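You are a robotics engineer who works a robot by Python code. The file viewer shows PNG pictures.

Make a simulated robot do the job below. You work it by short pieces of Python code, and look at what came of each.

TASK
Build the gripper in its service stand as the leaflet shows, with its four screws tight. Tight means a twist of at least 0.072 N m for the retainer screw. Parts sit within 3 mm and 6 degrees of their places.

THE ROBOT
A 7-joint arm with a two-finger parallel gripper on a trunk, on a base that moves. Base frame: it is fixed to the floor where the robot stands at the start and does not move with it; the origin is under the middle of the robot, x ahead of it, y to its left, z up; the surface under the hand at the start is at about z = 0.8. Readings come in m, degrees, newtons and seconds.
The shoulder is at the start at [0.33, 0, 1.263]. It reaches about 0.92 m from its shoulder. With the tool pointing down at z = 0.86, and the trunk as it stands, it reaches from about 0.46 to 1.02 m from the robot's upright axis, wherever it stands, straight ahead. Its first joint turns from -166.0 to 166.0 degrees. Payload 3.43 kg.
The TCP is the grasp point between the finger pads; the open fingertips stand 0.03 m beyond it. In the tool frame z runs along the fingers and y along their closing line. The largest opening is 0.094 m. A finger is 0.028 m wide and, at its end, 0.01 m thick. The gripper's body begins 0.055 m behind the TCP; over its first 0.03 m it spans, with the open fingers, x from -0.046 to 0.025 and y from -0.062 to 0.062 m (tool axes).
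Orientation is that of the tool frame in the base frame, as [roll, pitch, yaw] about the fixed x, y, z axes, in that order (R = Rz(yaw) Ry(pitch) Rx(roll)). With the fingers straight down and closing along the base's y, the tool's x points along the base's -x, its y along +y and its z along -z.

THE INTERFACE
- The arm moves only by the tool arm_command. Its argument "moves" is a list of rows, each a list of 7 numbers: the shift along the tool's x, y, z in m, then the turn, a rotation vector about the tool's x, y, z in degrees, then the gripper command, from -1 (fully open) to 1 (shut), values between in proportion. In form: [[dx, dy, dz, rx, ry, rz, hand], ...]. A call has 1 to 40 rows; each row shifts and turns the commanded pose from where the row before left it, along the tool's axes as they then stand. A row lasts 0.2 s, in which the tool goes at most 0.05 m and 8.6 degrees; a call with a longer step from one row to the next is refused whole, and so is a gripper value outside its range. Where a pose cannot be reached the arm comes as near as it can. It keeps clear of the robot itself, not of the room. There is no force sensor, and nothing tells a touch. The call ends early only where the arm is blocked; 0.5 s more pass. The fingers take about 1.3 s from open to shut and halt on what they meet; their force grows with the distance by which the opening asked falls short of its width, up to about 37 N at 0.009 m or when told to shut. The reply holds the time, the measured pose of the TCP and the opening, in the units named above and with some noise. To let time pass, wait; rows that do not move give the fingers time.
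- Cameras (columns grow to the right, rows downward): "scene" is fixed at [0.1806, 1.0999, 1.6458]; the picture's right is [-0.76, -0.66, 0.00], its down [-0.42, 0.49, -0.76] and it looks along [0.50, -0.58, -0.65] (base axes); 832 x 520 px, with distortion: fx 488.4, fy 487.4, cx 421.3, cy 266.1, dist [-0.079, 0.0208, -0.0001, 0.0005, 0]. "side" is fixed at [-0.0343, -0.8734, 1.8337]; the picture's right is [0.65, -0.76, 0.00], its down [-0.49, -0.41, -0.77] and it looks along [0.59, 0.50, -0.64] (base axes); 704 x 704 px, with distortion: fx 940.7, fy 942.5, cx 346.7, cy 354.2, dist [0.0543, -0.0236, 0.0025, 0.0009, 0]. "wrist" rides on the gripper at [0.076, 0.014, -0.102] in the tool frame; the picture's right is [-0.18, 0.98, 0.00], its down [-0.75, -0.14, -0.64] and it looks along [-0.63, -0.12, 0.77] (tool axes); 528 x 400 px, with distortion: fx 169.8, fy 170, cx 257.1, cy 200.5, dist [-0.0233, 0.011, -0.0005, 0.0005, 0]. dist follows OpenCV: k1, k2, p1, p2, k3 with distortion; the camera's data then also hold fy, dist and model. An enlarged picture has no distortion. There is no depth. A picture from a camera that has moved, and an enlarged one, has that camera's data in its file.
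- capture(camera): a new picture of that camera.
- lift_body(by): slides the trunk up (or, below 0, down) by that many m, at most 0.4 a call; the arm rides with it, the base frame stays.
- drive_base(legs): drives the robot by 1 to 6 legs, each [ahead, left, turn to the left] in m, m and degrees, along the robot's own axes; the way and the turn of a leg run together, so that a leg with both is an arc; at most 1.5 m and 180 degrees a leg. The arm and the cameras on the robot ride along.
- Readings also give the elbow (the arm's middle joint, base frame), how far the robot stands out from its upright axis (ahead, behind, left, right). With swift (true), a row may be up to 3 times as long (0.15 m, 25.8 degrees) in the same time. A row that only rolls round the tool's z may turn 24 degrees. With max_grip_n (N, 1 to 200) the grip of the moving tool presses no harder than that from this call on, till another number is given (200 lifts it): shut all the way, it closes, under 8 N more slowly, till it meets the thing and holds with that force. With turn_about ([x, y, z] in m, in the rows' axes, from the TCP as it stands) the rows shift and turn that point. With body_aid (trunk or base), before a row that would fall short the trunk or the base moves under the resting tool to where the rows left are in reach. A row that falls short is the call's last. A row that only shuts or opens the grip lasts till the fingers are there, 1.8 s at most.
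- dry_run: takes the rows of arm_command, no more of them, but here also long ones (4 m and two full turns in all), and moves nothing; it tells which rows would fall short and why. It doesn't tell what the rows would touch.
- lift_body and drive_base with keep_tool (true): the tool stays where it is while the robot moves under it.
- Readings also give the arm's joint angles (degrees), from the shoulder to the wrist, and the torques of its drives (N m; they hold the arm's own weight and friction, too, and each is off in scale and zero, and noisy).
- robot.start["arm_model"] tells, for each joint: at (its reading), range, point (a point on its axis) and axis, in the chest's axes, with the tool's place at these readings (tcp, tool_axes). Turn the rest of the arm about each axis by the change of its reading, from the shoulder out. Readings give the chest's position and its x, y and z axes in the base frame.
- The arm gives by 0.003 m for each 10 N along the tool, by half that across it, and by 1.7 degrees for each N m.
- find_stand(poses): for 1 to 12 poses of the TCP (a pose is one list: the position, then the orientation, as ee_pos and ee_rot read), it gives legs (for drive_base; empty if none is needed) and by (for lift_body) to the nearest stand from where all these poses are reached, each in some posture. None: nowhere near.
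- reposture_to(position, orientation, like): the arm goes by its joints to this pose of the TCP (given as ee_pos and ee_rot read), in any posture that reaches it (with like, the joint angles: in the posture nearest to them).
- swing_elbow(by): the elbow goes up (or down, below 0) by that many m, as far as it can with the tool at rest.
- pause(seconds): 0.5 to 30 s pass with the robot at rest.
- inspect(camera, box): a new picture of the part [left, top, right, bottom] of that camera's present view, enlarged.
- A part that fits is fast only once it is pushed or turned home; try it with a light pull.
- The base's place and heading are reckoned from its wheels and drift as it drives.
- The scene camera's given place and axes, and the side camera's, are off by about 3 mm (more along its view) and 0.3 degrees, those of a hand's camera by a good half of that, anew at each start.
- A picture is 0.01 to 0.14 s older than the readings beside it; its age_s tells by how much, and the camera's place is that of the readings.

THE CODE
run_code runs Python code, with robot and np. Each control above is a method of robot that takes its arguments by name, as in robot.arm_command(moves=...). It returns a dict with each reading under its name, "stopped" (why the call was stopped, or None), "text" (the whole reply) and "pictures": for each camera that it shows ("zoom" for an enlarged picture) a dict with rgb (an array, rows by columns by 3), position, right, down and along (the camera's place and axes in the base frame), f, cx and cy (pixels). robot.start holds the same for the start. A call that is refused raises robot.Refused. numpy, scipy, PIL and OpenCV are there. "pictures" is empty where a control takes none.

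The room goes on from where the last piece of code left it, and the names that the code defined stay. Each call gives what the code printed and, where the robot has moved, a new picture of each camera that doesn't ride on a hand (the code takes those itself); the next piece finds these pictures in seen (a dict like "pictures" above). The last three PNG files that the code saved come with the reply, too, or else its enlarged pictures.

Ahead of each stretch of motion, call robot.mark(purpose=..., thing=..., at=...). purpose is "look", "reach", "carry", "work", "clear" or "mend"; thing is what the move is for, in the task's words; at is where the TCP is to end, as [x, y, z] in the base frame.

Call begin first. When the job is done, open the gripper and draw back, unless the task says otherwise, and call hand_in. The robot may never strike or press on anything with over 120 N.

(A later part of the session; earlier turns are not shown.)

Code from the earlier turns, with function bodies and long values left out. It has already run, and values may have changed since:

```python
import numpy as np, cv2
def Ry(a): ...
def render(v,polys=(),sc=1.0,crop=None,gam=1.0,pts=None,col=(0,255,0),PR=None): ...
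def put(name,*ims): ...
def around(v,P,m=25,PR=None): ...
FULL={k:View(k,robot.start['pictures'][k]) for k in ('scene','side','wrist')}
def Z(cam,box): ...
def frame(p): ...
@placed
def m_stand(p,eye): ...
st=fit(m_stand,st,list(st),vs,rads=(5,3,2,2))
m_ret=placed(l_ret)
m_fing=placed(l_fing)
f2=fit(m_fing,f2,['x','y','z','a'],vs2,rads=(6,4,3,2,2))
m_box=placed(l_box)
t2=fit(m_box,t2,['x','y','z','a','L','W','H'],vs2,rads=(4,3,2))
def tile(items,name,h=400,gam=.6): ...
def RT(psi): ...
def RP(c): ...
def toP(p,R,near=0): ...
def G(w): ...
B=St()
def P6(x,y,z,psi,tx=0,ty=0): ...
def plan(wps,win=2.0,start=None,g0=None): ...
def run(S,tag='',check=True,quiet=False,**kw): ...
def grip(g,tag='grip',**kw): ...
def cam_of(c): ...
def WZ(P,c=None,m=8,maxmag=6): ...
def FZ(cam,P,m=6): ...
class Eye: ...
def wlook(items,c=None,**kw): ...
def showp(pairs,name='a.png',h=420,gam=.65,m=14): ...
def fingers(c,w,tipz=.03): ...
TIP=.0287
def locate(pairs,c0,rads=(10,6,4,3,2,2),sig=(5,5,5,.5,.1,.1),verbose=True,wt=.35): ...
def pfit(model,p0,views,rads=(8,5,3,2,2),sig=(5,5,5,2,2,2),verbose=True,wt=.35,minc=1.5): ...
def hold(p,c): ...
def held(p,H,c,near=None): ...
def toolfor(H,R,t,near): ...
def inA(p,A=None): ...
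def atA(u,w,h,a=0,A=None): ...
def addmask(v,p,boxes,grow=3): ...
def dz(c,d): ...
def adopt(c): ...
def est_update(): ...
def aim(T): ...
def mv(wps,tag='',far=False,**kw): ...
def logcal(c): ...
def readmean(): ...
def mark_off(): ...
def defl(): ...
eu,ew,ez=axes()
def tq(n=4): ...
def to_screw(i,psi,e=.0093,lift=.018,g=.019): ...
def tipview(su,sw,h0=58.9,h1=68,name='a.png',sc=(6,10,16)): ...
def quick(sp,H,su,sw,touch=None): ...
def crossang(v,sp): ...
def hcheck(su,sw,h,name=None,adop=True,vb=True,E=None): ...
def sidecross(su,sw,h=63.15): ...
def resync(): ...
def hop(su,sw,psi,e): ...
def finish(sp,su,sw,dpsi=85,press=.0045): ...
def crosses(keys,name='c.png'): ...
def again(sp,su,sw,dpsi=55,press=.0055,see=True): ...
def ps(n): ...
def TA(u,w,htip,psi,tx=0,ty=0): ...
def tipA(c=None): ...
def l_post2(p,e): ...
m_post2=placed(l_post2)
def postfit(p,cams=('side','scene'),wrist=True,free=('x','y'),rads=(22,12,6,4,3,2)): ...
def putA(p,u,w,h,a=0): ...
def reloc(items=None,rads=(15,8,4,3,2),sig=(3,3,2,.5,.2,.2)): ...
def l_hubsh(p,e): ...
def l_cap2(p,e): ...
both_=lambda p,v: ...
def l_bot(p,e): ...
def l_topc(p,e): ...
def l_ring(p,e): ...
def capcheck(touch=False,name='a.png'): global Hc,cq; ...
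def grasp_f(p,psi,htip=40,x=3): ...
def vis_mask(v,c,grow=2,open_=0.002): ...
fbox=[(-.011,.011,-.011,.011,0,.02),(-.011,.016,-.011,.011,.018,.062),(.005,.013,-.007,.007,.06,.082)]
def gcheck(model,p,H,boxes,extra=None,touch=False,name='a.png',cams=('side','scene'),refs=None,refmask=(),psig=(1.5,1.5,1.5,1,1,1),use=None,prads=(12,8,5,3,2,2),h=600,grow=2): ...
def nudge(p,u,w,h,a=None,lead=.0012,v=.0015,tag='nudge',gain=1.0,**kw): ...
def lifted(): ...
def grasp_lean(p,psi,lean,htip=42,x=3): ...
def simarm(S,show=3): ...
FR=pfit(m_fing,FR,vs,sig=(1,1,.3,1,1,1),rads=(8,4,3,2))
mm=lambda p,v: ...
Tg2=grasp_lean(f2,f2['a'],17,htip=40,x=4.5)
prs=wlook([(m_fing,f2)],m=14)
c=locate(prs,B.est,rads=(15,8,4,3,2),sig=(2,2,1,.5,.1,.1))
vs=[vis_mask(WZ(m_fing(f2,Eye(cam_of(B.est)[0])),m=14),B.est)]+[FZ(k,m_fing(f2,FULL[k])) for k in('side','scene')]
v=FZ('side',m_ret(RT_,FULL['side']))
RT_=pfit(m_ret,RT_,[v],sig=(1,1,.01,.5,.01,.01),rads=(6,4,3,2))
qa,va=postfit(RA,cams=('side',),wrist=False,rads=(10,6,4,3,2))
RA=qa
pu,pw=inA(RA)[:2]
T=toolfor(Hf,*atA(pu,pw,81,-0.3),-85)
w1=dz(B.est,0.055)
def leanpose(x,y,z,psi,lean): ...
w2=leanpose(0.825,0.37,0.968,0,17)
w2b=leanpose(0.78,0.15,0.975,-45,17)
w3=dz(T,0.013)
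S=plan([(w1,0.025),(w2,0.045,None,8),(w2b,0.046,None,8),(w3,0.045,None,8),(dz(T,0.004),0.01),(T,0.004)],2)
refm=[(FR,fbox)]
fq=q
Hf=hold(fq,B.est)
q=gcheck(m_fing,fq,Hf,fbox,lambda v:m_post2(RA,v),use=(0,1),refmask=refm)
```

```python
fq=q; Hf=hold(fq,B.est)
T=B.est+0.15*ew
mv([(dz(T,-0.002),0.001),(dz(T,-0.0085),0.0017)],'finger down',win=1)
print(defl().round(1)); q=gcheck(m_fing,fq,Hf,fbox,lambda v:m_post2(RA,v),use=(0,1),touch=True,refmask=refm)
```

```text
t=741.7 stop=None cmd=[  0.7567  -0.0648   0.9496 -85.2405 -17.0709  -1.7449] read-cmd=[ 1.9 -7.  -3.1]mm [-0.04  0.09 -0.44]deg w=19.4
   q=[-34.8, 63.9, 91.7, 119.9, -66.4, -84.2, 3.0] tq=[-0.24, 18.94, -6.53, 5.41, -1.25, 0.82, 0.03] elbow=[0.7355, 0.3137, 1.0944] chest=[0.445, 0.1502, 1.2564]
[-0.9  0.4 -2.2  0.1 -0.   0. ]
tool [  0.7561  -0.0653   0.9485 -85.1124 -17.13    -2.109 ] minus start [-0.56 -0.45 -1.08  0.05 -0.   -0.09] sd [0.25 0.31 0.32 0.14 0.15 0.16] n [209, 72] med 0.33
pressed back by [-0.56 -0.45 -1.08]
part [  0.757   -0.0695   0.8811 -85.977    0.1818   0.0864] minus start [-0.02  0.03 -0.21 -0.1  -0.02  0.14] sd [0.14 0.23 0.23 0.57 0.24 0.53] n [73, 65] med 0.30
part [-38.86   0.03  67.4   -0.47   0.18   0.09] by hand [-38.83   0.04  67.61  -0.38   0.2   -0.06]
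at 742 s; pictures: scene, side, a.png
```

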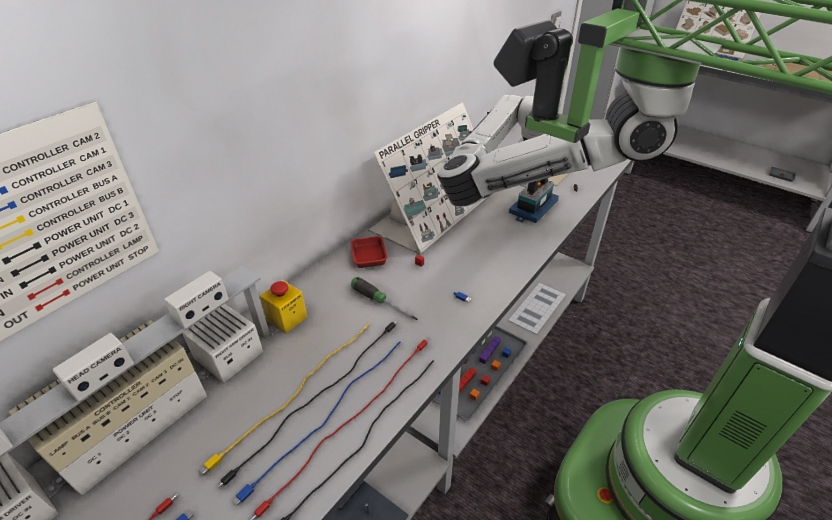

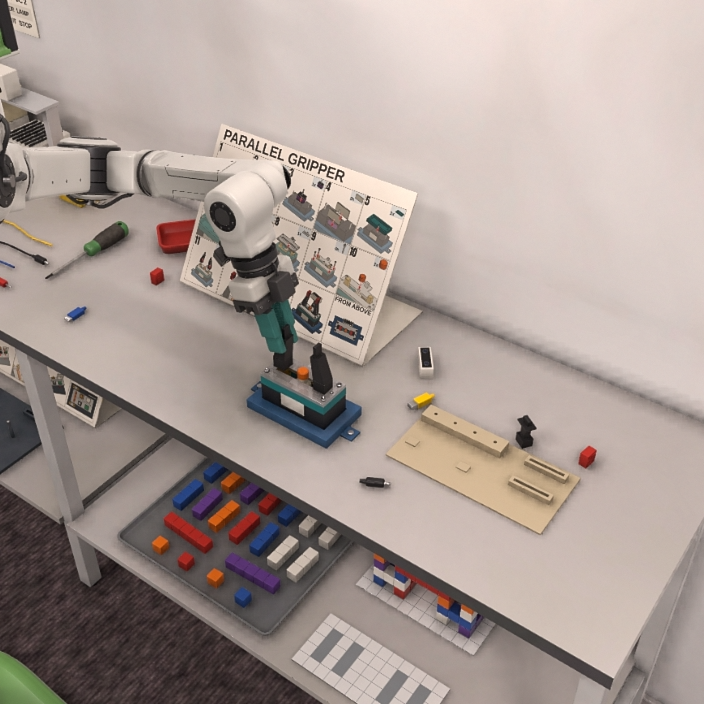

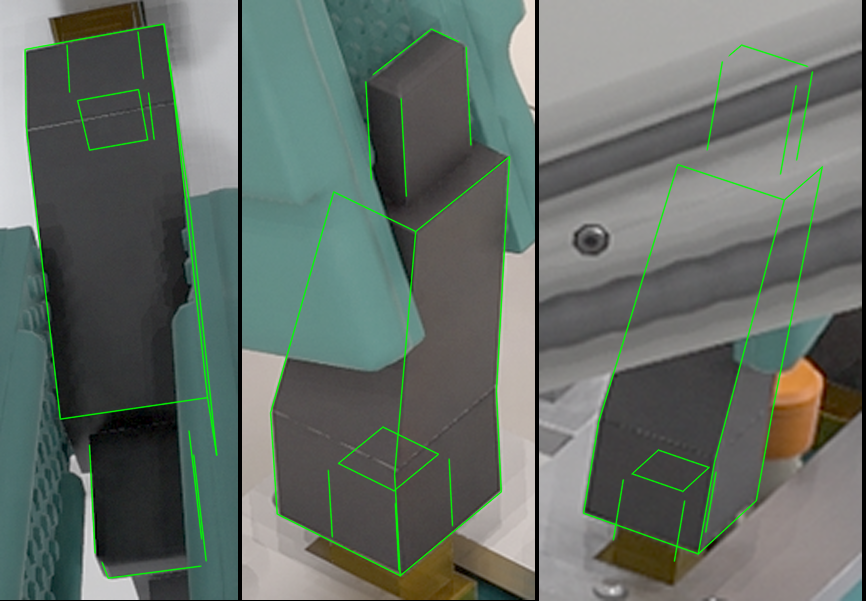

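```python
adopt(B.est); mark_off()
T=B.est-1.6*eu+0.5*ew
robot.mark(purpose='work',thing='press second black finger home on its post',at=[float(x) for x in dz(T,-0.0077)[:3]])
mv([(dz(T,-0.004),0.002),(dz(T,-0.0137),0.002)],'finger home',win=1)
print(defl().round(1)); q=gcheck(m_fing,fq,Hf,fbox,None,use=(0,1),touch=True,refmask=refm)
```

```text
t=743.7 stop=None cmd=[  0.7565  -0.0636   0.9348 -85.2405 -17.0709  -1.7449] read-cmd=[ 2.4 -6.7  3.7]mm [-0.1  -0.54 -0.08]deg w=19.4
   q=[-36.1, 63.0, 92.8, 119.6, -65.8, -83.1, 4.4] tq=[-0.59, 16.59, -1.27, 2.75, -0.27, -1.05, 0.02] elbow=[0.7334, 0.3199, 1.0868] chest=[0.4447, 0.1502, 1.2567]
[-0.5  0.7  6.1 -0.1 -0.6  0.3]
tool [  0.756   -0.0637   0.9403 -85.0889 -17.1846  -2.155 ] minus start [-0.51 -0.01 -0.61  0.02 -0.05 -0.05] sd [0.22 0.3  0.3  0.14 0.15 0.15] n [184, 74] med 0.39
pressed back by [-0.51 -0.01  5.49]
part [  0.7568  -0.0679   0.8734 -85.8934   0.1285  -0.3332] minus start [-0.05  0.06  0.25 -0.04 -0.11 -0.22] sd [0.14 0.2  0.22 0.58 0.24 0.52] n [73, 62] med 0.27
part [-40.45   0.03  59.66  -0.39   0.13  -0.33] by hand [-40.39   0.08  59.41  -0.35   0.24  -0.12]
at 744 s; pictures: scene, side, a.png
```

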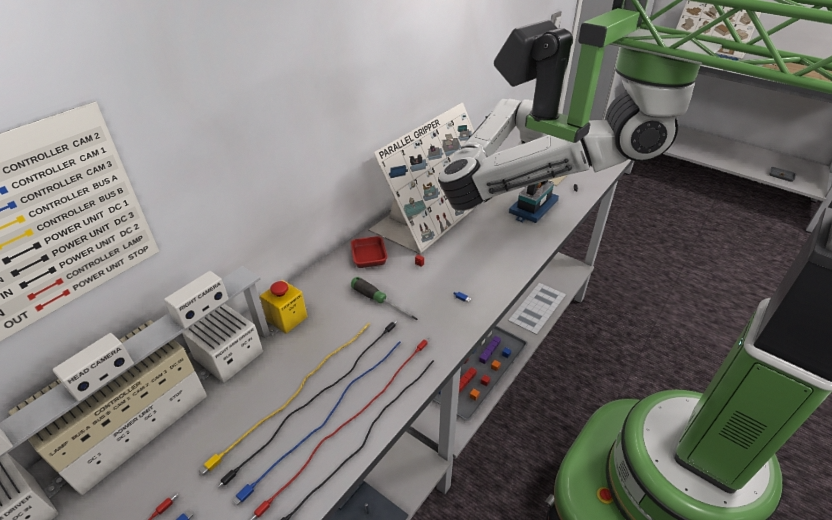

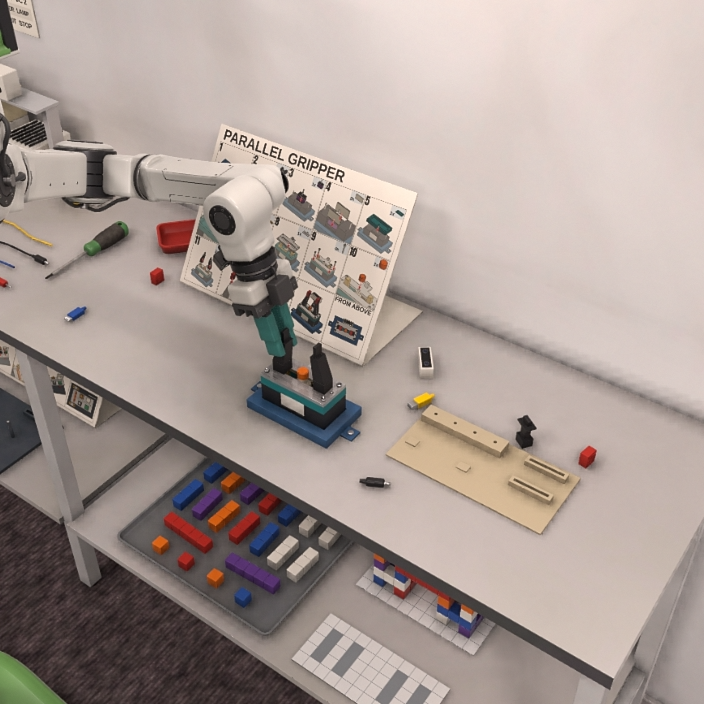

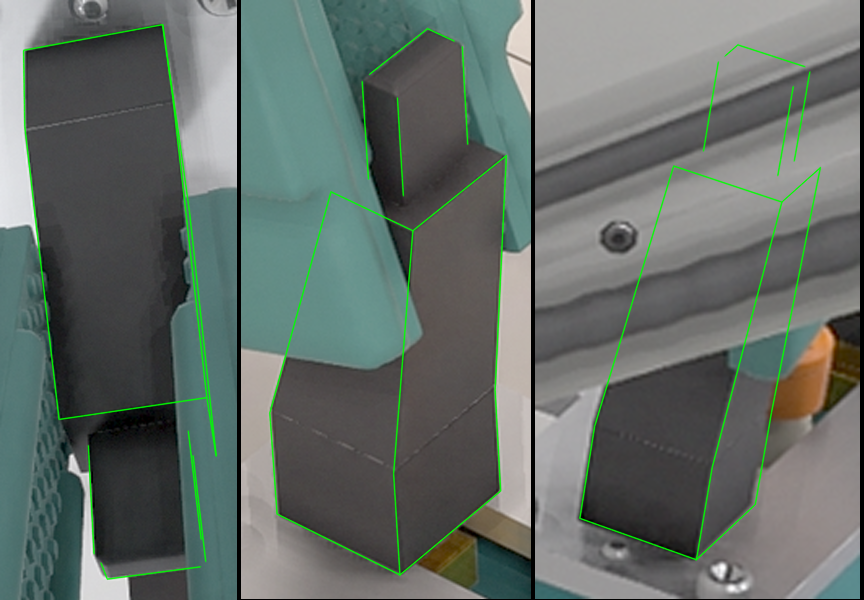

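```python
z0=B.est[2]
T=B.cmd+B.err; T[2]=z0+0.0022
mv([(T,0.003)],'light pull',win=1)
print(defl().round(1))
q=gcheck(m_fing,fq,Hf,fbox,None,use=(0,1),touch=True,refmask=refm); OCC=[(FR,fbox),(q,fbox)]; r_=lifted()
v=Z('side',[140,255,175,295]); v2=Z('scene',[400,245,440,275]); put('b.png',render(v,(),1,None,.6),render(v2,(),1.3,None,.6))
```

```text
t=744.5 stop=None cmd=[  0.7565  -0.0636   0.9425 -85.2405 -17.0709  -1.7449] read-cmd=[ 3.5 -5.2 -2.5]mm [-0.17 -0.13 -0.22]deg w=19.4
   q=[-35.9, 63.2, 92.6, 119.8, -65.8, -83.6, 4.0] tq=[0.39, 19.82, -8.16, 6.51, -1.82, 0.84, -0.04] elbow=[0.7319, 0.3161, 1.0891] chest=[0.445, 0.1503, 1.2561]
[ 0.4  1.2 -0.6 -0.1 -0.2  0.1]
tool [  0.7559  -0.0629   0.9412 -85.1649 -17.1314  -2.1798] minus start [-0.57  0.78 -1.3  -0.05 -0.   -0.07] sd [0.23 0.3  0.31 0.15 0.15 0.15] n [181, 74] med 0.40
pressed back by [-0.57  0.78 -1.3 ]
part [  0.7568  -0.0671   0.8742 -85.9358   0.1786  -0.1728] minus start [-0.07  0.06  0.19 -0.02 -0.11 -0.11] sd [0.14 0.21 0.21 0.57 0.25 0.51] n [72, 64] med 0.29
part [-41.32   0.07  60.49  -0.43   0.18  -0.17] by hand [-41.25   0.13  60.3   -0.42   0.29  -0.06]
retainer [-0.71  0.31 53.02 -0.34  0.   -0.12]
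at 745 s; pictures: scene, side, a.png, b.png
```

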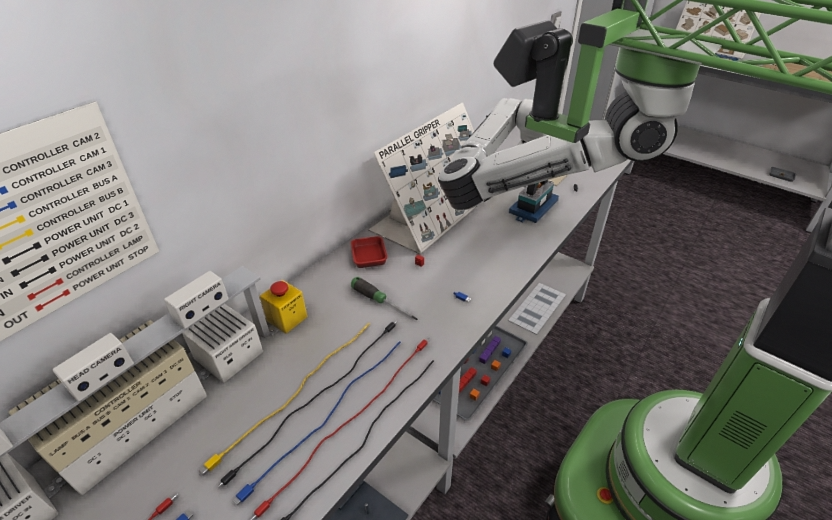

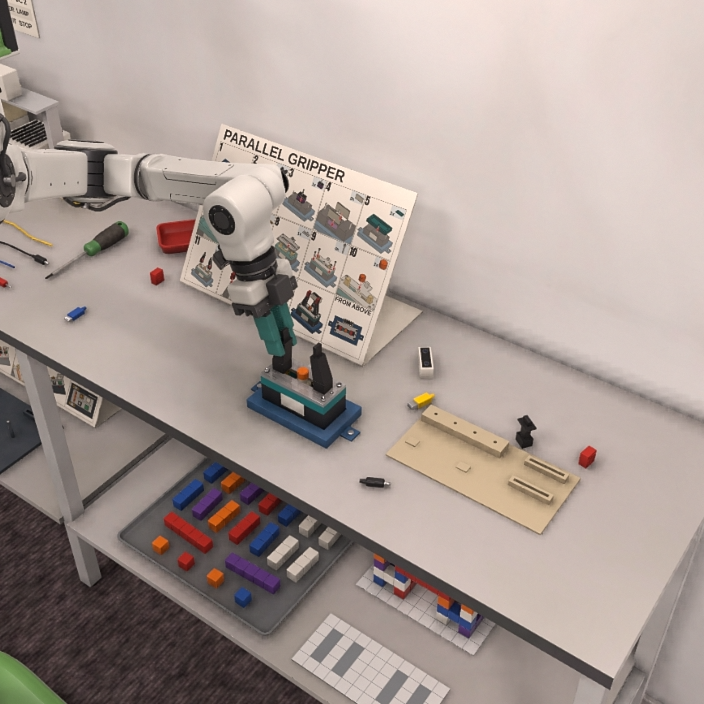

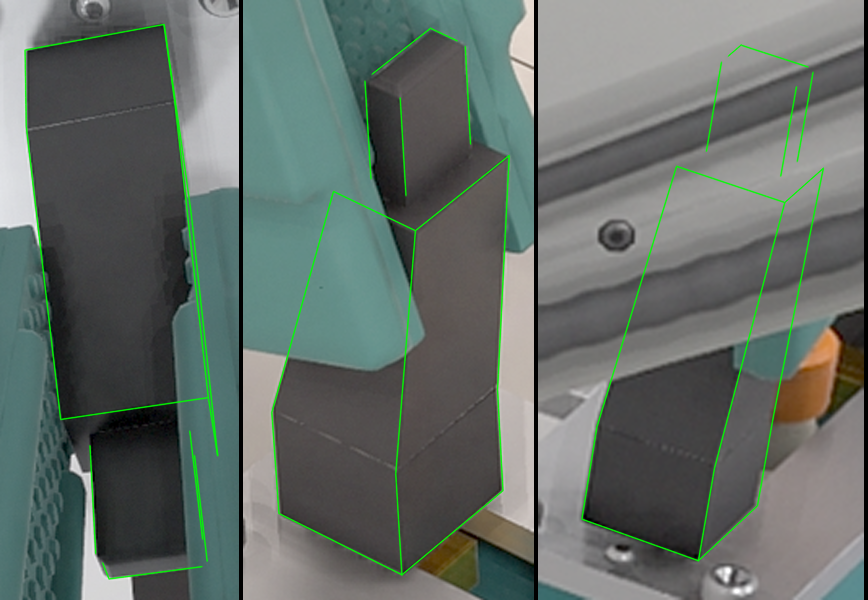

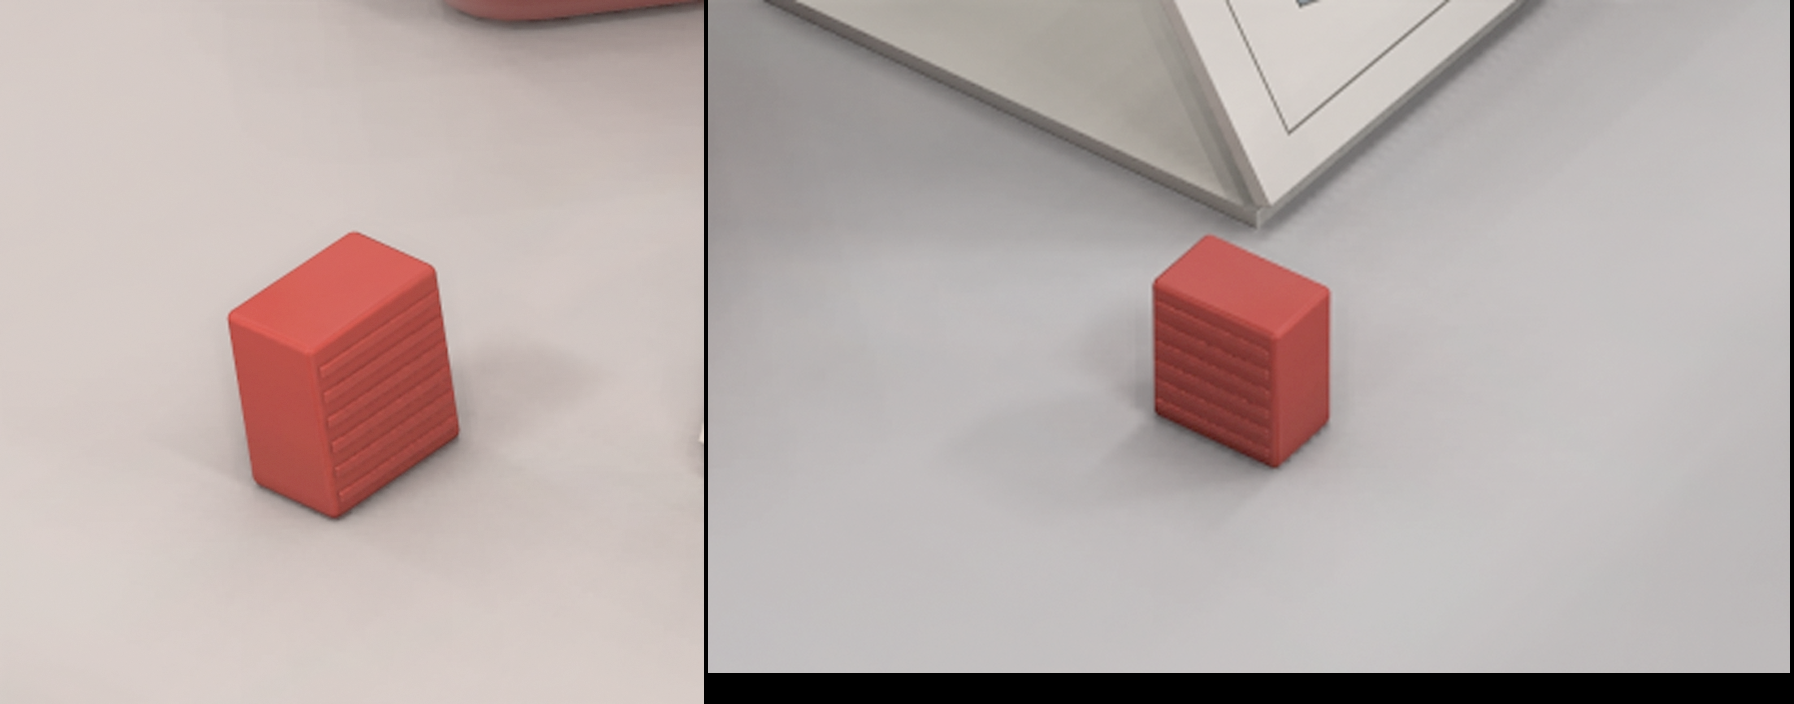

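```python
T=B.cmd+B.err+0.3*eu; T[2]=z0-0.0003
FL=dict(q); FL['z']-=0.0008
robot.mark(purpose='clear',thing='second black finger',at=[float(x) for x in dz(T-45*eu,0.02)[:3]])
S=np.array([np.r_[aim(T),1.0],np.r_[aim(T),G(0.038)]]); run(S,'let go f2',quiet=True); est_update(); print(B.r['width'])
Tg=P6(t2['x'],t2['y'],0.8037+0.012+TIP,t2['a']-90)
robot.mark(purpose='reach',thing='red tip',at=[float(x) for x in Tg[:3]])
w1=dz(B.est-50*eu,0.02); w2=dz(Tg,0.05); w2[0]-=0.012; w2[1]-=0.015
mv([(w1,0.025),(w2,0.046),(dz(Tg,0.019),0.016)],'to t2')
prs=wlook([(m_box,t2)],m=20)
c=locate(prs,B.est,rads=(30,20,12,8,4,3,2),sig=(5,5,1.5,.7,.2,.2)); logcal(c); adopt(c); mark_off()
vs=[FZ(k,m_box(t2,FULL[k])+fingers(c,B.r['width'],TIP)) for k in ('side','scene')]
mm=lambda p,v:m_box(p,v)+(fingers(B.est,B.r['width'],TIP) if v.cam!='wrist' else [])
tile([(m_box,t2,prs[0][0])]+[(mm,t2,v) for v in vs],'a.png',500)
print((Tg-B.est).round(4))
```

```text
0.0374
t=748.8 stop=None cmd=[  0.8443   0.3426   0.8634 -84.2104   0.0591   0.364 ] read-cmd=[ 1.8 -5.  -1.9]mm [ 0.11 -0.36 -0.39]deg w=37.4
   q=[-75.6, 73.8, 104.6, 94.8, -72.5, -77.3, 61.8] tq=[0.0, 23.7, -7.53, 3.48, -1.24, 0.37, -0.01] elbow=[0.5638, 0.4859, 1.1494] chest=[0.4451, 0.1513, 1.2619]
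tool [  0.8403   0.344    0.8624 -83.9098   0.0166   0.0127] minus start [-3.98  1.41 -0.99  0.17  0.02  0.01] sd [0.16 0.47 0.79 0.58 0.19 0.19] n [70] med 0.41
[ 0.004  -0.0014 -0.018  -0.1726 -0.0166 -0.0127]
at 749 s; pictures: scene, side, a.png
```

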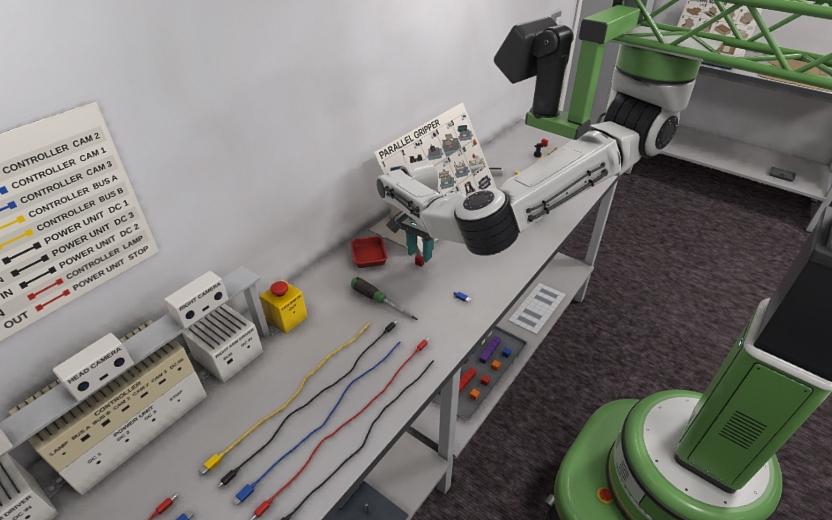

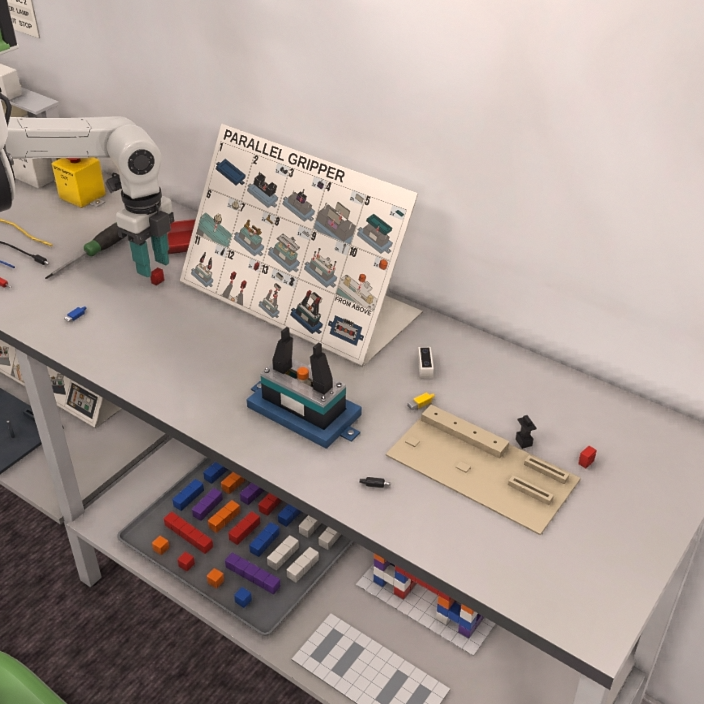

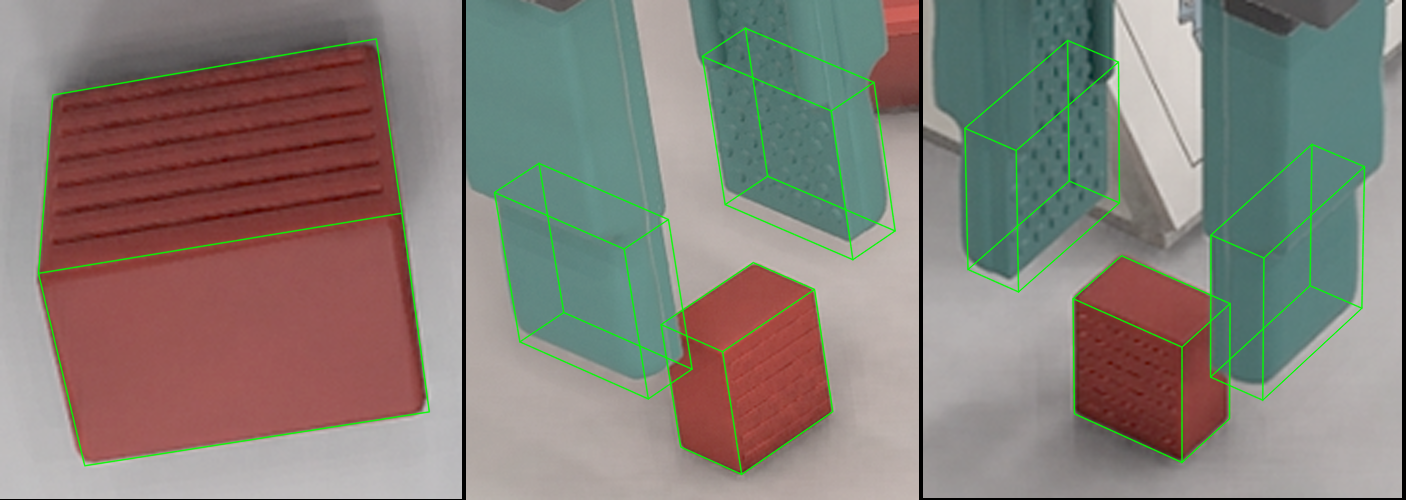

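```python
def meas_fingers(cams=('side',),name=None):
    global FL,FR,RT_
    out=[]; ims=[]
    for p in (FL,FR):
        vs=[FZ(k,m_fing(p,FULL[k])) for k in cams]
        q=pfit(m_fing,p,vs,sig=(1,.5,.2,.7,.7,.7),rads=(8,4,3,2),verbose=False); out.append(q); ims+=[(m_fing,q,v) for v in vs]
    FL,FR=out
    v=FZ('side',m_ret(RT_,FULL['side'])); addmask(v,FR,fbox,3); addmask(v,FL,fbox,3)
    RT_=pfit(m_ret,RT_,[v],sig=(1,1,.01,.5,.01,.01),rads=(6,4,3,2),verbose=False)
    print('left',inA(FL),'right',inA(FR),'ret',inA(RT_)); print('tenon tops',tenon(FL),tenon(FR))
    if name: tile(ims,name,600)
def tenon(p):
    R,t=frame(p); X=t+R@np.array([p['o'],0,p['H']]); return inA(dict(x=X[0],y=X[1],z=X[2],a=p['a']))[:4]
meas_fingers(name='b.png')
Tg[2]-=0.001
mv([(dz(Tg,0.007),0.007),(Tg,0.004)],'down on t2',win=1.5,quiet=True)
prs=wlook([(m_box,t2)],m=14)
c=locate(prs,B.est,rads=(15,8,4,3,2),sig=(2,2,1,.5,.1,.1)); logcal(c); adopt(c); mark_off(); print((Tg-B.est).round(4))
grip(1.0)
vs=[vis_mask(WZ(m_box(t2,Eye(cam_of(B.est)[0])),m=14),B.est)]+[vis_mask(FZ(k,m_box(t2,FULL[k])),B.est) for k in('side','scene')]
tq_=pfit(m_box,t2,vs,sig=(1.5,1.5,.5,1,1,1),rads=(14,8,4,3,2))
Ht=hold(tq_,B.est); print(Ht[1]*1000)
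tile([(m_box,tq_,v) for v in vs],'a.png',500)
```

```text
left [-41.31   0.65  59.72  -0.2   -0.11   0.22] right [ 38.77  -0.12  59.79 179.91  -0.38  -0.11] ret [-0.76  0.24 53.04 -0.25 -0.04 -0.04]
tenon tops [-32.03   0.78 140.99  -0.2 ] [ 29.95  -0.65 141.12 179.91]
tool [  0.8463   0.3419   0.8427 -84.0225  -0.0041   0.0039] minus start [ 2.   -0.77 -0.72  0.06 -0.    0.  ] sd [0.08 0.35 0.57 0.4  0.1  0.1 ] n [86] med 0.39
[-0.002   0.0008  0.0007 -0.0599  0.0041 -0.0039]
t=751.3 stop=None cmd=[  0.8463   0.3419   0.8427 -84.383    0.0425   0.3513] read-cmd=[ 6.8 -7.4 -1.3]mm [-0.22 -0.34 -0.38]deg w=21.0
   q=[-74.3, 71.9, 105.4, 91.9, -71.1, -75.9, 63.0] tq=[-0.23, 23.73, -6.88, 3.86, -1.21, 0.35, 0.07] elbow=[0.5709, 0.4767, 1.1394] chest=[0.4451, 0.1513, 1.2619]
part [0.8463 0.3426 0.8041 5.9923 0.3509 0.0849] minus start [2.01 0.01 0.1  0.07 0.35 0.08] sd [0.29 0.21 0.28 0.82 0.57 0.93] n [28, 9, 9] med 0.24
[ 0.7848  0.095  38.5589]
at 751 s; pictures: scene, side, b.png, a.png
```

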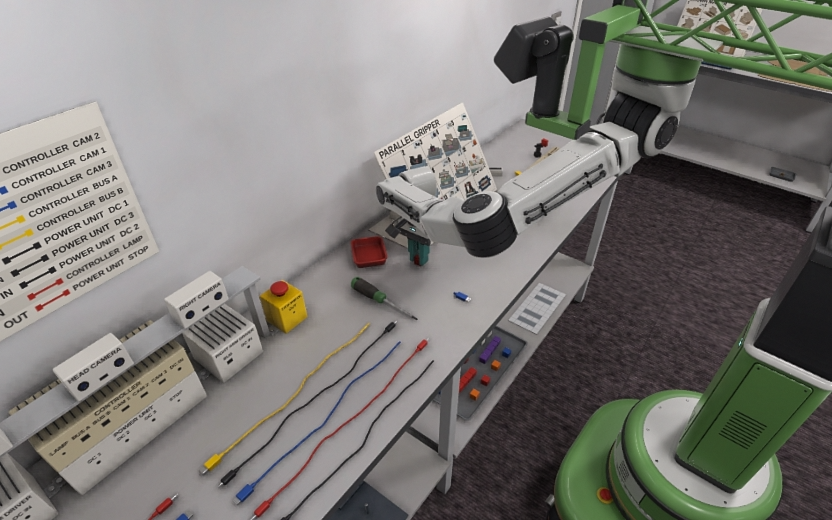

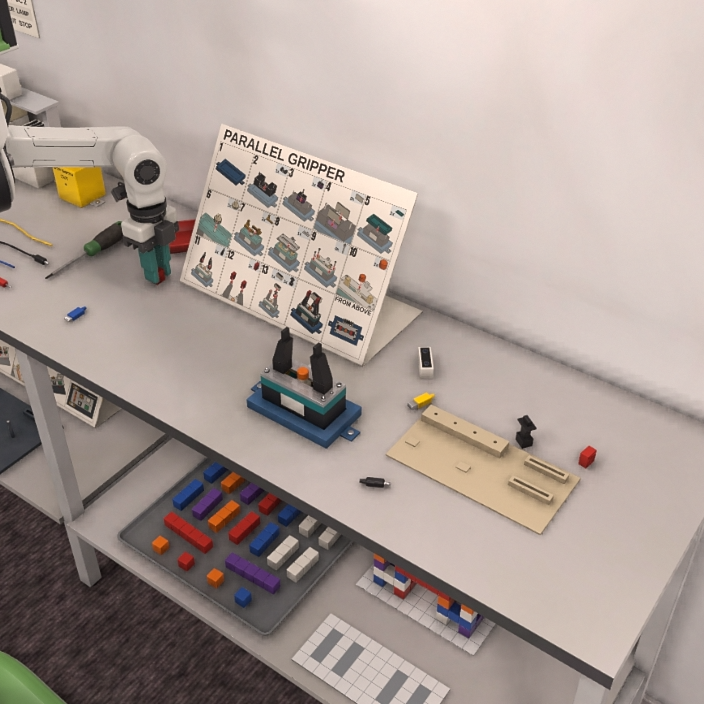

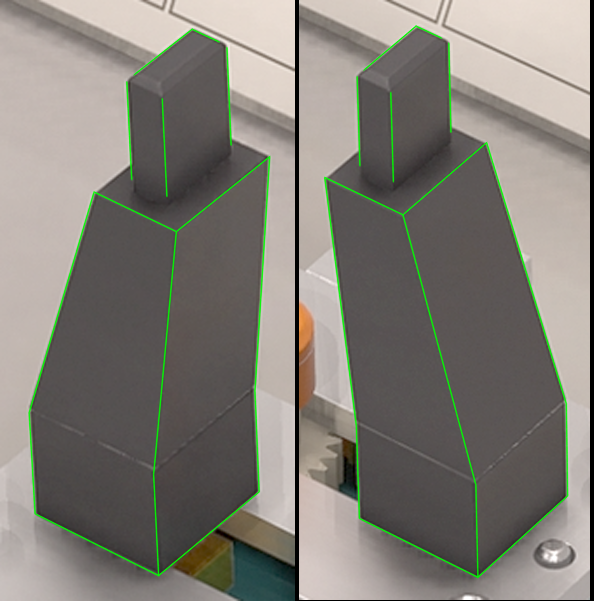

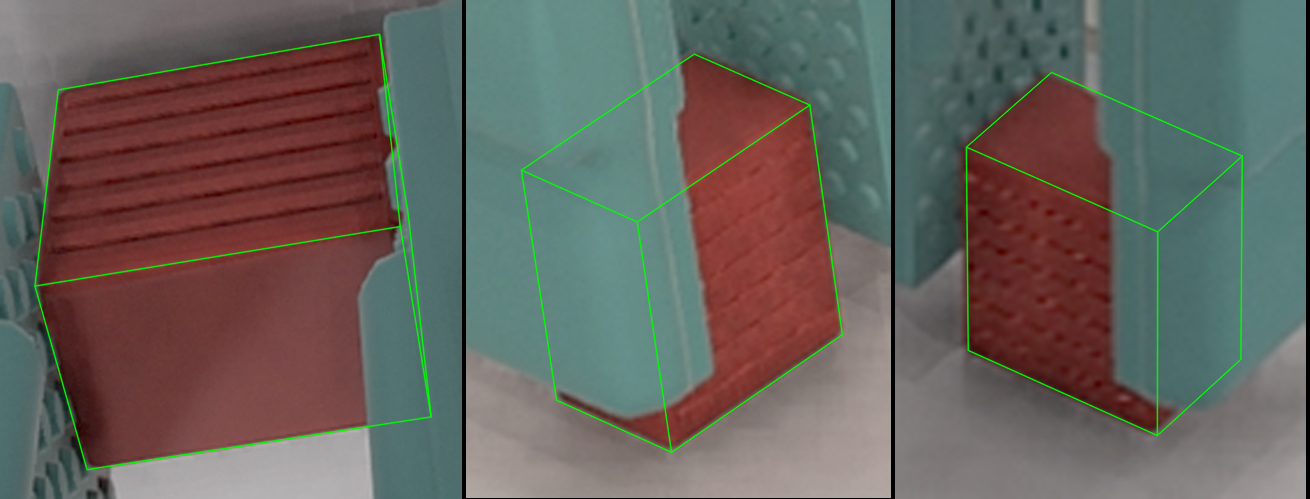

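```python
def hit_box(O,E,b):
    """do the segments from points O to eye E (box frame) cross the box b"""
    D=E-O; lo=np.array(b[0::2]); hi=np.array(b[1::2]); D=np.where(np.abs(D)<1e-12,1e-12,D)
    t1=(lo-O)/D; t2=(hi-O)/D; tn=np.minimum(t1,t2).max(1); tf=np.maximum(t1,t2).min(1)
    return (tn<tf)&(tf>0.0004/np.linalg.norm(D,axis=1))&(tn<1)
def tight_boxes(w):
    o=[(-.047,.026,-.063,.063,-.11,-.053)]
    for s in(-1,1):
        for (a,b,z0,z1,h) in((0.0007,.0122,0,.0292,.0141),(-.0018,.0165,-.06,.001,.0146)):
            y=sorted([s*(w/2+a),s*(w/2+b)]); o.append((-h,h,y[0],y[1],z0,z1))
    return o
def dense(P,step=.0008):
    d=np.r_[0,np.cumsum(np.linalg.norm(np.diff(P,axis=0),axis=1))]; n=max(len(P),int(d[-1]/step)); s=np.linspace(0,d[-1],n)
    return np.stack([np.interp(s,d,P[:,i]) for i in range(3)],1)
def visible(model,others=(),hand=True,step=.001):
    def m(p,v):
        eye=v.PR()[0]; out=[]; fr=[(frame(pp),bb) for pp,bb in (others() if callable(others) else others)]
        if hand: fr.append(((RP(B.est),B.est[:3]),tight_boxes(B.r['width']+.0008)))
        for P in model(p,v):
            P=dense(P,step); ok=np.ones(len(P),bool)
            for (R,t),bb in fr:
                for b in bb: ok&=~hit_box((P-t)@R,(eye-t)@R,b)
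            idx=np.flatnonzero(ok)
            for r in np.split(idx,np.flatnonzero(np.diff(idx)>1)+1):
                if len(r)>=4: out.append(P[r])
        return out or [model(p,v)[0]]
    return m
tmean=dict(L=.0217,W=.0137,H=.0239)
tq_.update(tmean)
for v in vs: v.m=None
m_tipv=visible(m_box)
tq_=pfit(m_tipv,tq_,vs,sig=(1.5,1.5,.5,1,1,1),rads=(6,4,3,2)); Ht=hold(tq_,B.est); print(Ht[1]*1000)
tile([(m_tipv,tq_,v) for v in vs],'b.png',500)
tu,tw_,th,ta=tenon(FL)
T=toolfor(Ht,*atA(tu,tw_,th+5.5,90+ta),-85); print(T)
robot.mark(purpose='carry',thing='red tip onto the left finger',at=[float(x) for x in dz(T,-0.025)[:3]])
w1=dz(B.est,0.04); w1[0]-=0.006; w2=P6(0.79,0.15,T[2]+0.005,-85); w3=dz(T,0.014); w3[1]+=0.012
mv([(w1,0.02),(w2,0.046),(w3,0.045),(dz(T,0.004),0.01),(T,0.004)],'t2 to tenon',far=True)
tbox=[(-.011,.011,-.007,.007,0,.024)]
def tcheck(p,H,F,touch=False,name='a.png',cams=('side',),use=None,model=m_box,boxes=tbox,Fm=m_fing,prads=(12,8,5,3,2,2),psig=(1.5,1.5,1.5,1,1,1),sig=(3,3,2,.5,.2,.2),refs=None,h=600):
    exp=B.cmd+B.err; B.est=exp.copy()
    if touch: B.est[2]+=max(defl()[2],0)/1000
    hp=held(p,H,B.est); prs=wlook(refs or [(m_ret,RT_),(m_stand,st)])
    for v,_,_ in prs:
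        addmask(v,hp,boxes,8)
        for pp,bb in OCC: addmask(v,pp,bb,6)
    c=locate(prs,B.est,rads=(20,12,6,4,3,2),sig=sig); B.est=c
    # refine against the part that is to be met
    Fv=visible(Fm,lambda:[(held(p,H,B.est),[tuple(x+d for x,d in zip(b,(-.0005,.0005)*3)) for b in boxes])])
    vF=WZ(Fm(F,Eye(cam_of(c)[0])),m=10); vF.m=None
    c=locate(prs+[(vF,Fv,F)],c,rads=(6,4,3,2),sig=sig)
    if touch: B.est=c; print('pressed back by',((c-exp)[:3]*1000).round(2))
    else: logcal(c); adopt(c); mark_off()
    hp=held(p,H,c); P=model(hp,FULL['side']); P=P+[x-[0,0,.02] for x in P]
    vs=[WZ(P,m=10)]+[FZ(k,P) for k in cams]
    for v in vs: v.m=None
    mv_=visible(model)
    q=pfit(mv_,hp,[vs[i] for i in (use or range(len(vs)))],sig=psig,rads=prads); print('part',inA(q),'by hand',inA(hp))
    ims=[]
    for v in vs:
        cr=around(v,P,25); sc=h/(cr[3]-cr[1]); ims.append(render(v,mv_(q,v)+Fv(F,v),sc,cr,.6))
    put(name,*ims); B.vs=vs; B.prs=prs
    return q
OCC=[(FL,fbox),(FR,fbox)]
q=tcheck(tq_,Ht,FL); print(tenon(FL))
```

```text
part [0.8465 0.3427 0.8043 6.1344 0.4318 0.0768] minus start [ 0.17  0.06  0.19  0.14  0.08 -0.01] sd [0.14 0.13 0.15 0.59 0.47 0.47] n [108, 62, 68] med 0.40
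[ 0.8259  0.2724 38.3672]
[  0.758   -0.0768   0.9986 -85.8594  -0.4288  -0.1049]
t=754.9 stop=None cmd=[  0.758   -0.0768   0.9986 -85.8594  -0.4288  -0.1049] read-cmd=[ 6.9 -4.4  1.6]mm [-0.34 -0.14 -0.43]deg w=21.0
   q=[-20.5, 77.7, 89.8, 112.9, -78.3, -94.4, -4.9] tq=[-0.34, 22.04, -7.53, 2.94, -1.22, 0.38, 0.01] elbow=[0.7952, 0.2477, 1.187] chest=[0.4459, 0.1497, 1.2633]
tool [  0.7615  -0.0753   1.0016 -85.9868  -0.4298  -0.2321] minus start [ 3.54  1.58  3.06 -0.13 -0.   -0.13] sd [0.42 0.46 0.61 0.18 0.16 0.17] n [200, 70] med 0.40
tool [  0.7609  -0.075    1.0017 -86.0717  -0.4728  -0.4684] minus start [-0.58  0.25  0.1  -0.08 -0.04 -0.24] sd [0.17 0.35 0.48 0.14 0.13 0.09] n [201, 70, 256] med 0.40
part [ 0.7612 -0.0746  0.9631  4.1424  0.0221 -0.9475] minus start [-0.26 -0.15 -0.22  0.06  0.09 -0.59] sd [0.14 0.12 0.16 0.6  0.43 0.49] n [106, 57] med 0.45
part [-33.45   3.85 149.43  89.65   0.02  -0.95] by hand [-33.57   4.12 149.65  89.59  -0.07  -0.36]
[-32.03   0.78 140.99  -0.2 ]
at 755 s; pictures: scene, side, b.png, a.png
```

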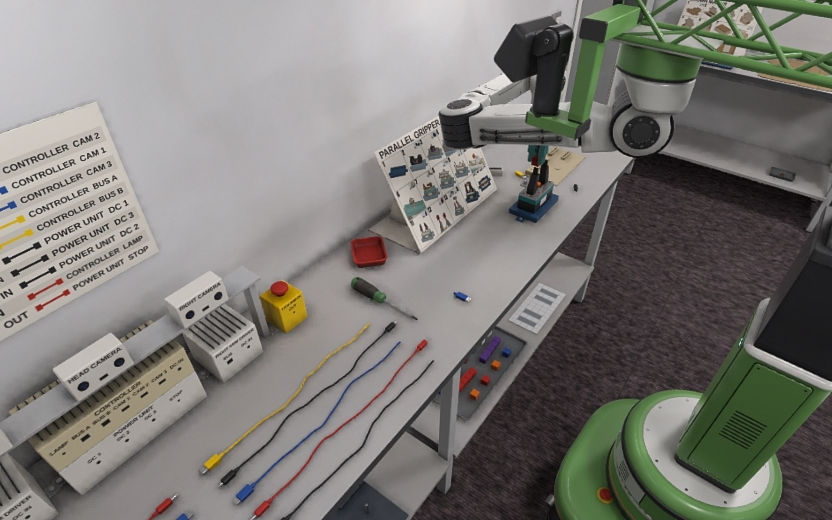

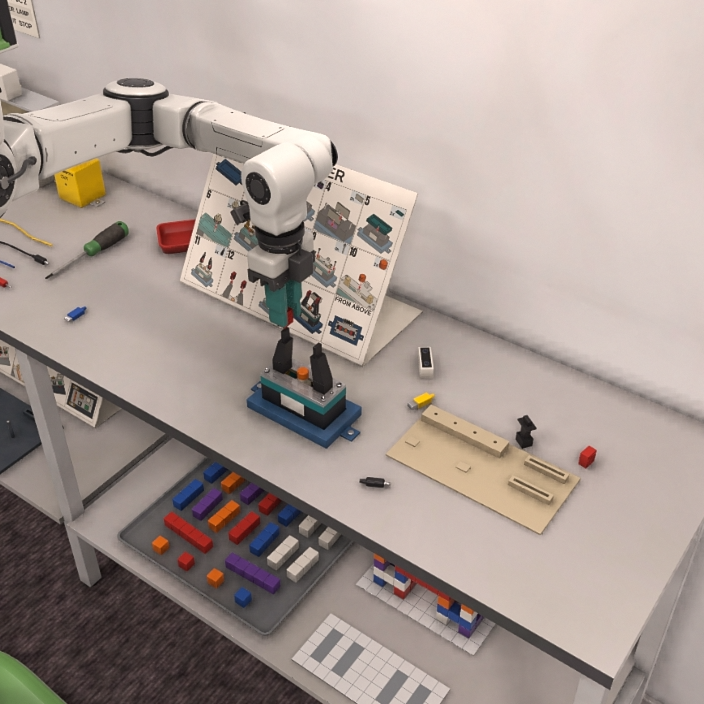

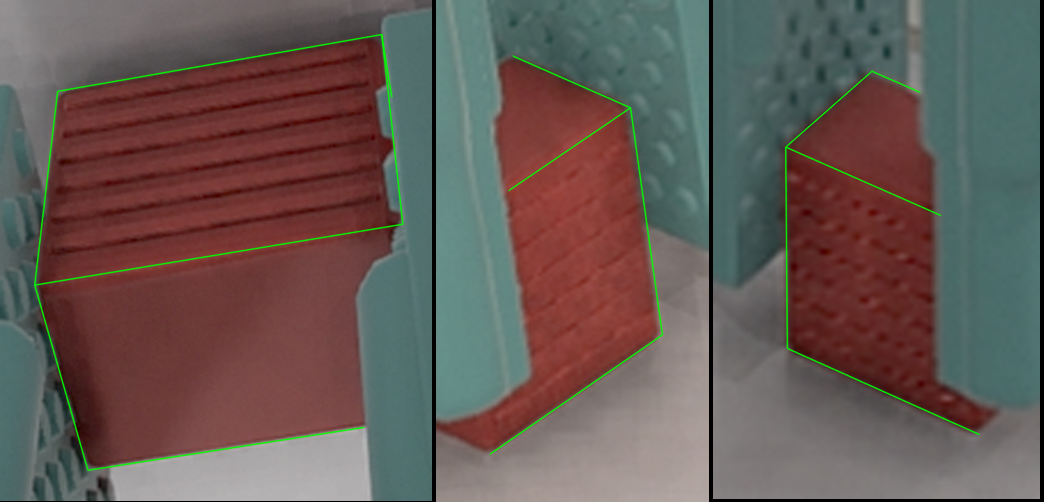

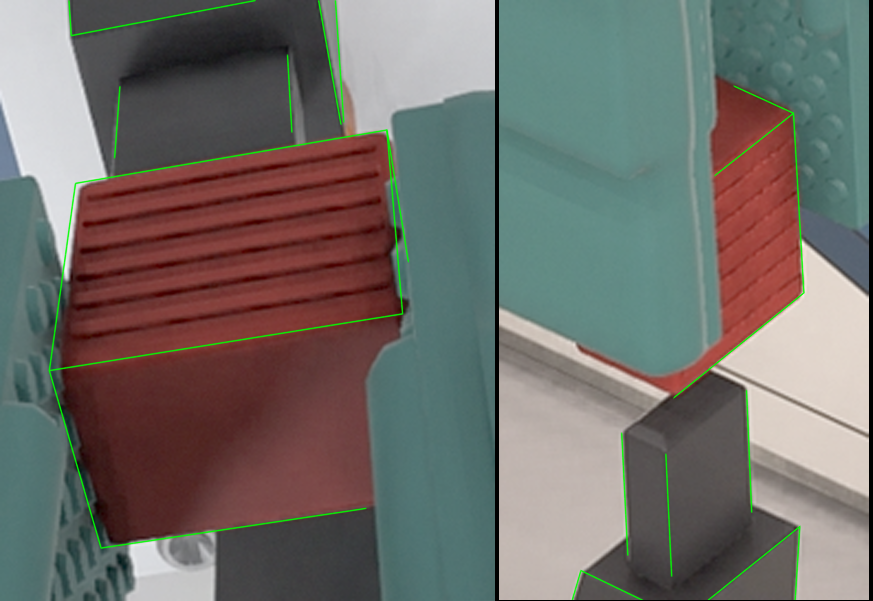

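```python
hp=held(tq_,Ht,B.est)
nudge(hp,tu,tw_,th+1.5,90+ta,v=.0025,gain=.92)
q=tcheck(tq_,Ht,FL,psig=(.5,.5,.5,.5,.5,.5),prads=(5,3,2,2)); print(tenon(FL))
```

```text
t=756.4 stop=None cmd=[  0.758   -0.0767   0.9946 -85.6494  -0.4288  -0.1049] read-cmd=[ 3.2 -8.8 -2.3]mm [-0.05 -0.05 -0.23]deg w=21.0
   q=[-19.9, 76.9, 90.5, 113.0, -77.3, -94.1, -6.0] tq=[0.28, 22.23, -7.65, 2.44, -1.3, 0.42, 0.0] elbow=[0.7947, 0.2427, 1.1809] chest=[0.4459, 0.1498, 1.2634]
tool [  0.7565  -0.0783   0.9944 -85.5816  -0.5171  -0.4842] minus start [-1.48 -1.62 -0.17  0.28 -0.04 -0.02] sd [0.4  0.42 0.51 0.17 0.15 0.17] n [207, 69] med 0.35
tool [  0.757   -0.0781   0.9935 -85.8073  -0.6194  -0.3513] minus start [ 0.51  0.23 -0.86 -0.23 -0.1   0.13] sd [0.14 0.36 0.51 0.14 0.13 0.09] n [206, 69, 247] med 0.37
part [ 0.7574 -0.0777  0.955   4.384  -0.1698 -0.2175] minus start [-0.05 -0.09 -0.16  0.03  0.04  0.01] sd [0.11 0.12 0.17 0.41 0.34 0.36] n [109, 50] med 0.54
part [-30.67  -0.17 141.28  89.89  -0.17  -0.22] by hand [-30.76  -0.12 141.45  89.85  -0.21  -0.23]
[-32.03   0.78 140.99  -0.2 ]
at 756 s; pictures: scene, side, a.png
```

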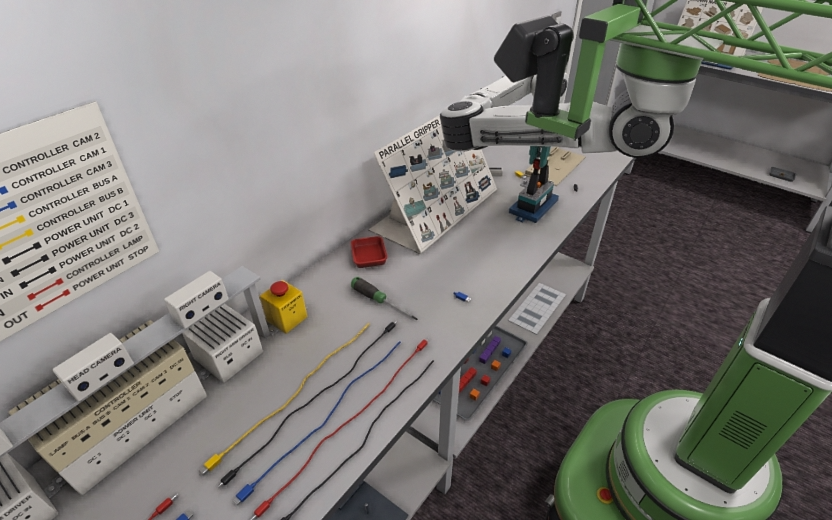

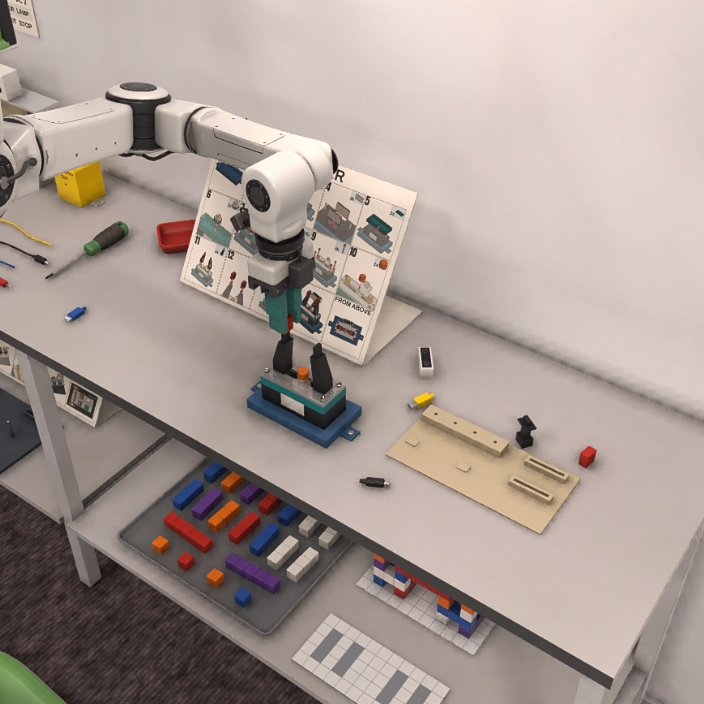

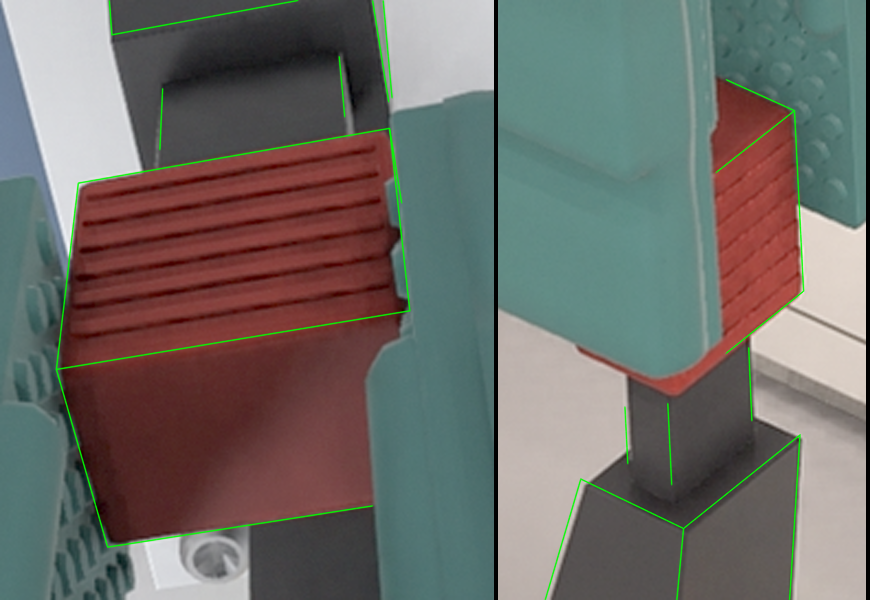

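```python
def meas_one(F,p,H,boxes=tbox,model=m_fing,sig=(.7,.7,.1,.5,.5,.5),wrist=True):
    Fv=visible(model,lambda:[(held(p,H,B.est),[tuple(x+d for x,d in zip(b,(-.0005,.0005)*3)) for b in boxes])])
    vs=[FZ('side',model(F,FULL['side']))]+([WZ(model(F,Eye(cam_of(B.est)[0])),m=10)] if wrist else [])
    for v in vs: v.m=None
    r=pfit(Fv,F,vs,sig=sig,rads=(6,4,3,2)); tile([(Fv,r,v) for v in vs],'b.png',700); return r
F1=meas_one(FL,tq_,Ht); print(inA(F1),tenon(F1))
F2=meas_one(FL,tq_,Ht,wrist=False); print(inA(F2),tenon(F2))
```

```text
part [  0.7574  -0.0676   0.8734 -85.6133  -0.0059   0.2006] minus start [ 0.04 -0.55 -0.02  0.09  0.11 -0.02] sd [0.08 0.11 0.09 0.25 0.12 0.16] n [264, 243] med 0.38
[-40.77   0.64  59.69  -0.11  -0.01   0.2 ] [-31.51   0.63 140.98  -0.11]
part [  0.7573  -0.0676   0.8734 -85.5618   0.0875   0.3362] minus start [-0.07 -0.54 -0.01  0.14  0.2   0.11] sd [0.21 0.2  0.1  0.38 0.24 0.19] n [265] med 0.27
[-40.78   0.53  59.7   -0.06   0.09   0.34] [-31.34   0.4  140.96  -0.06]
at 756 s; pictures: b.png
```

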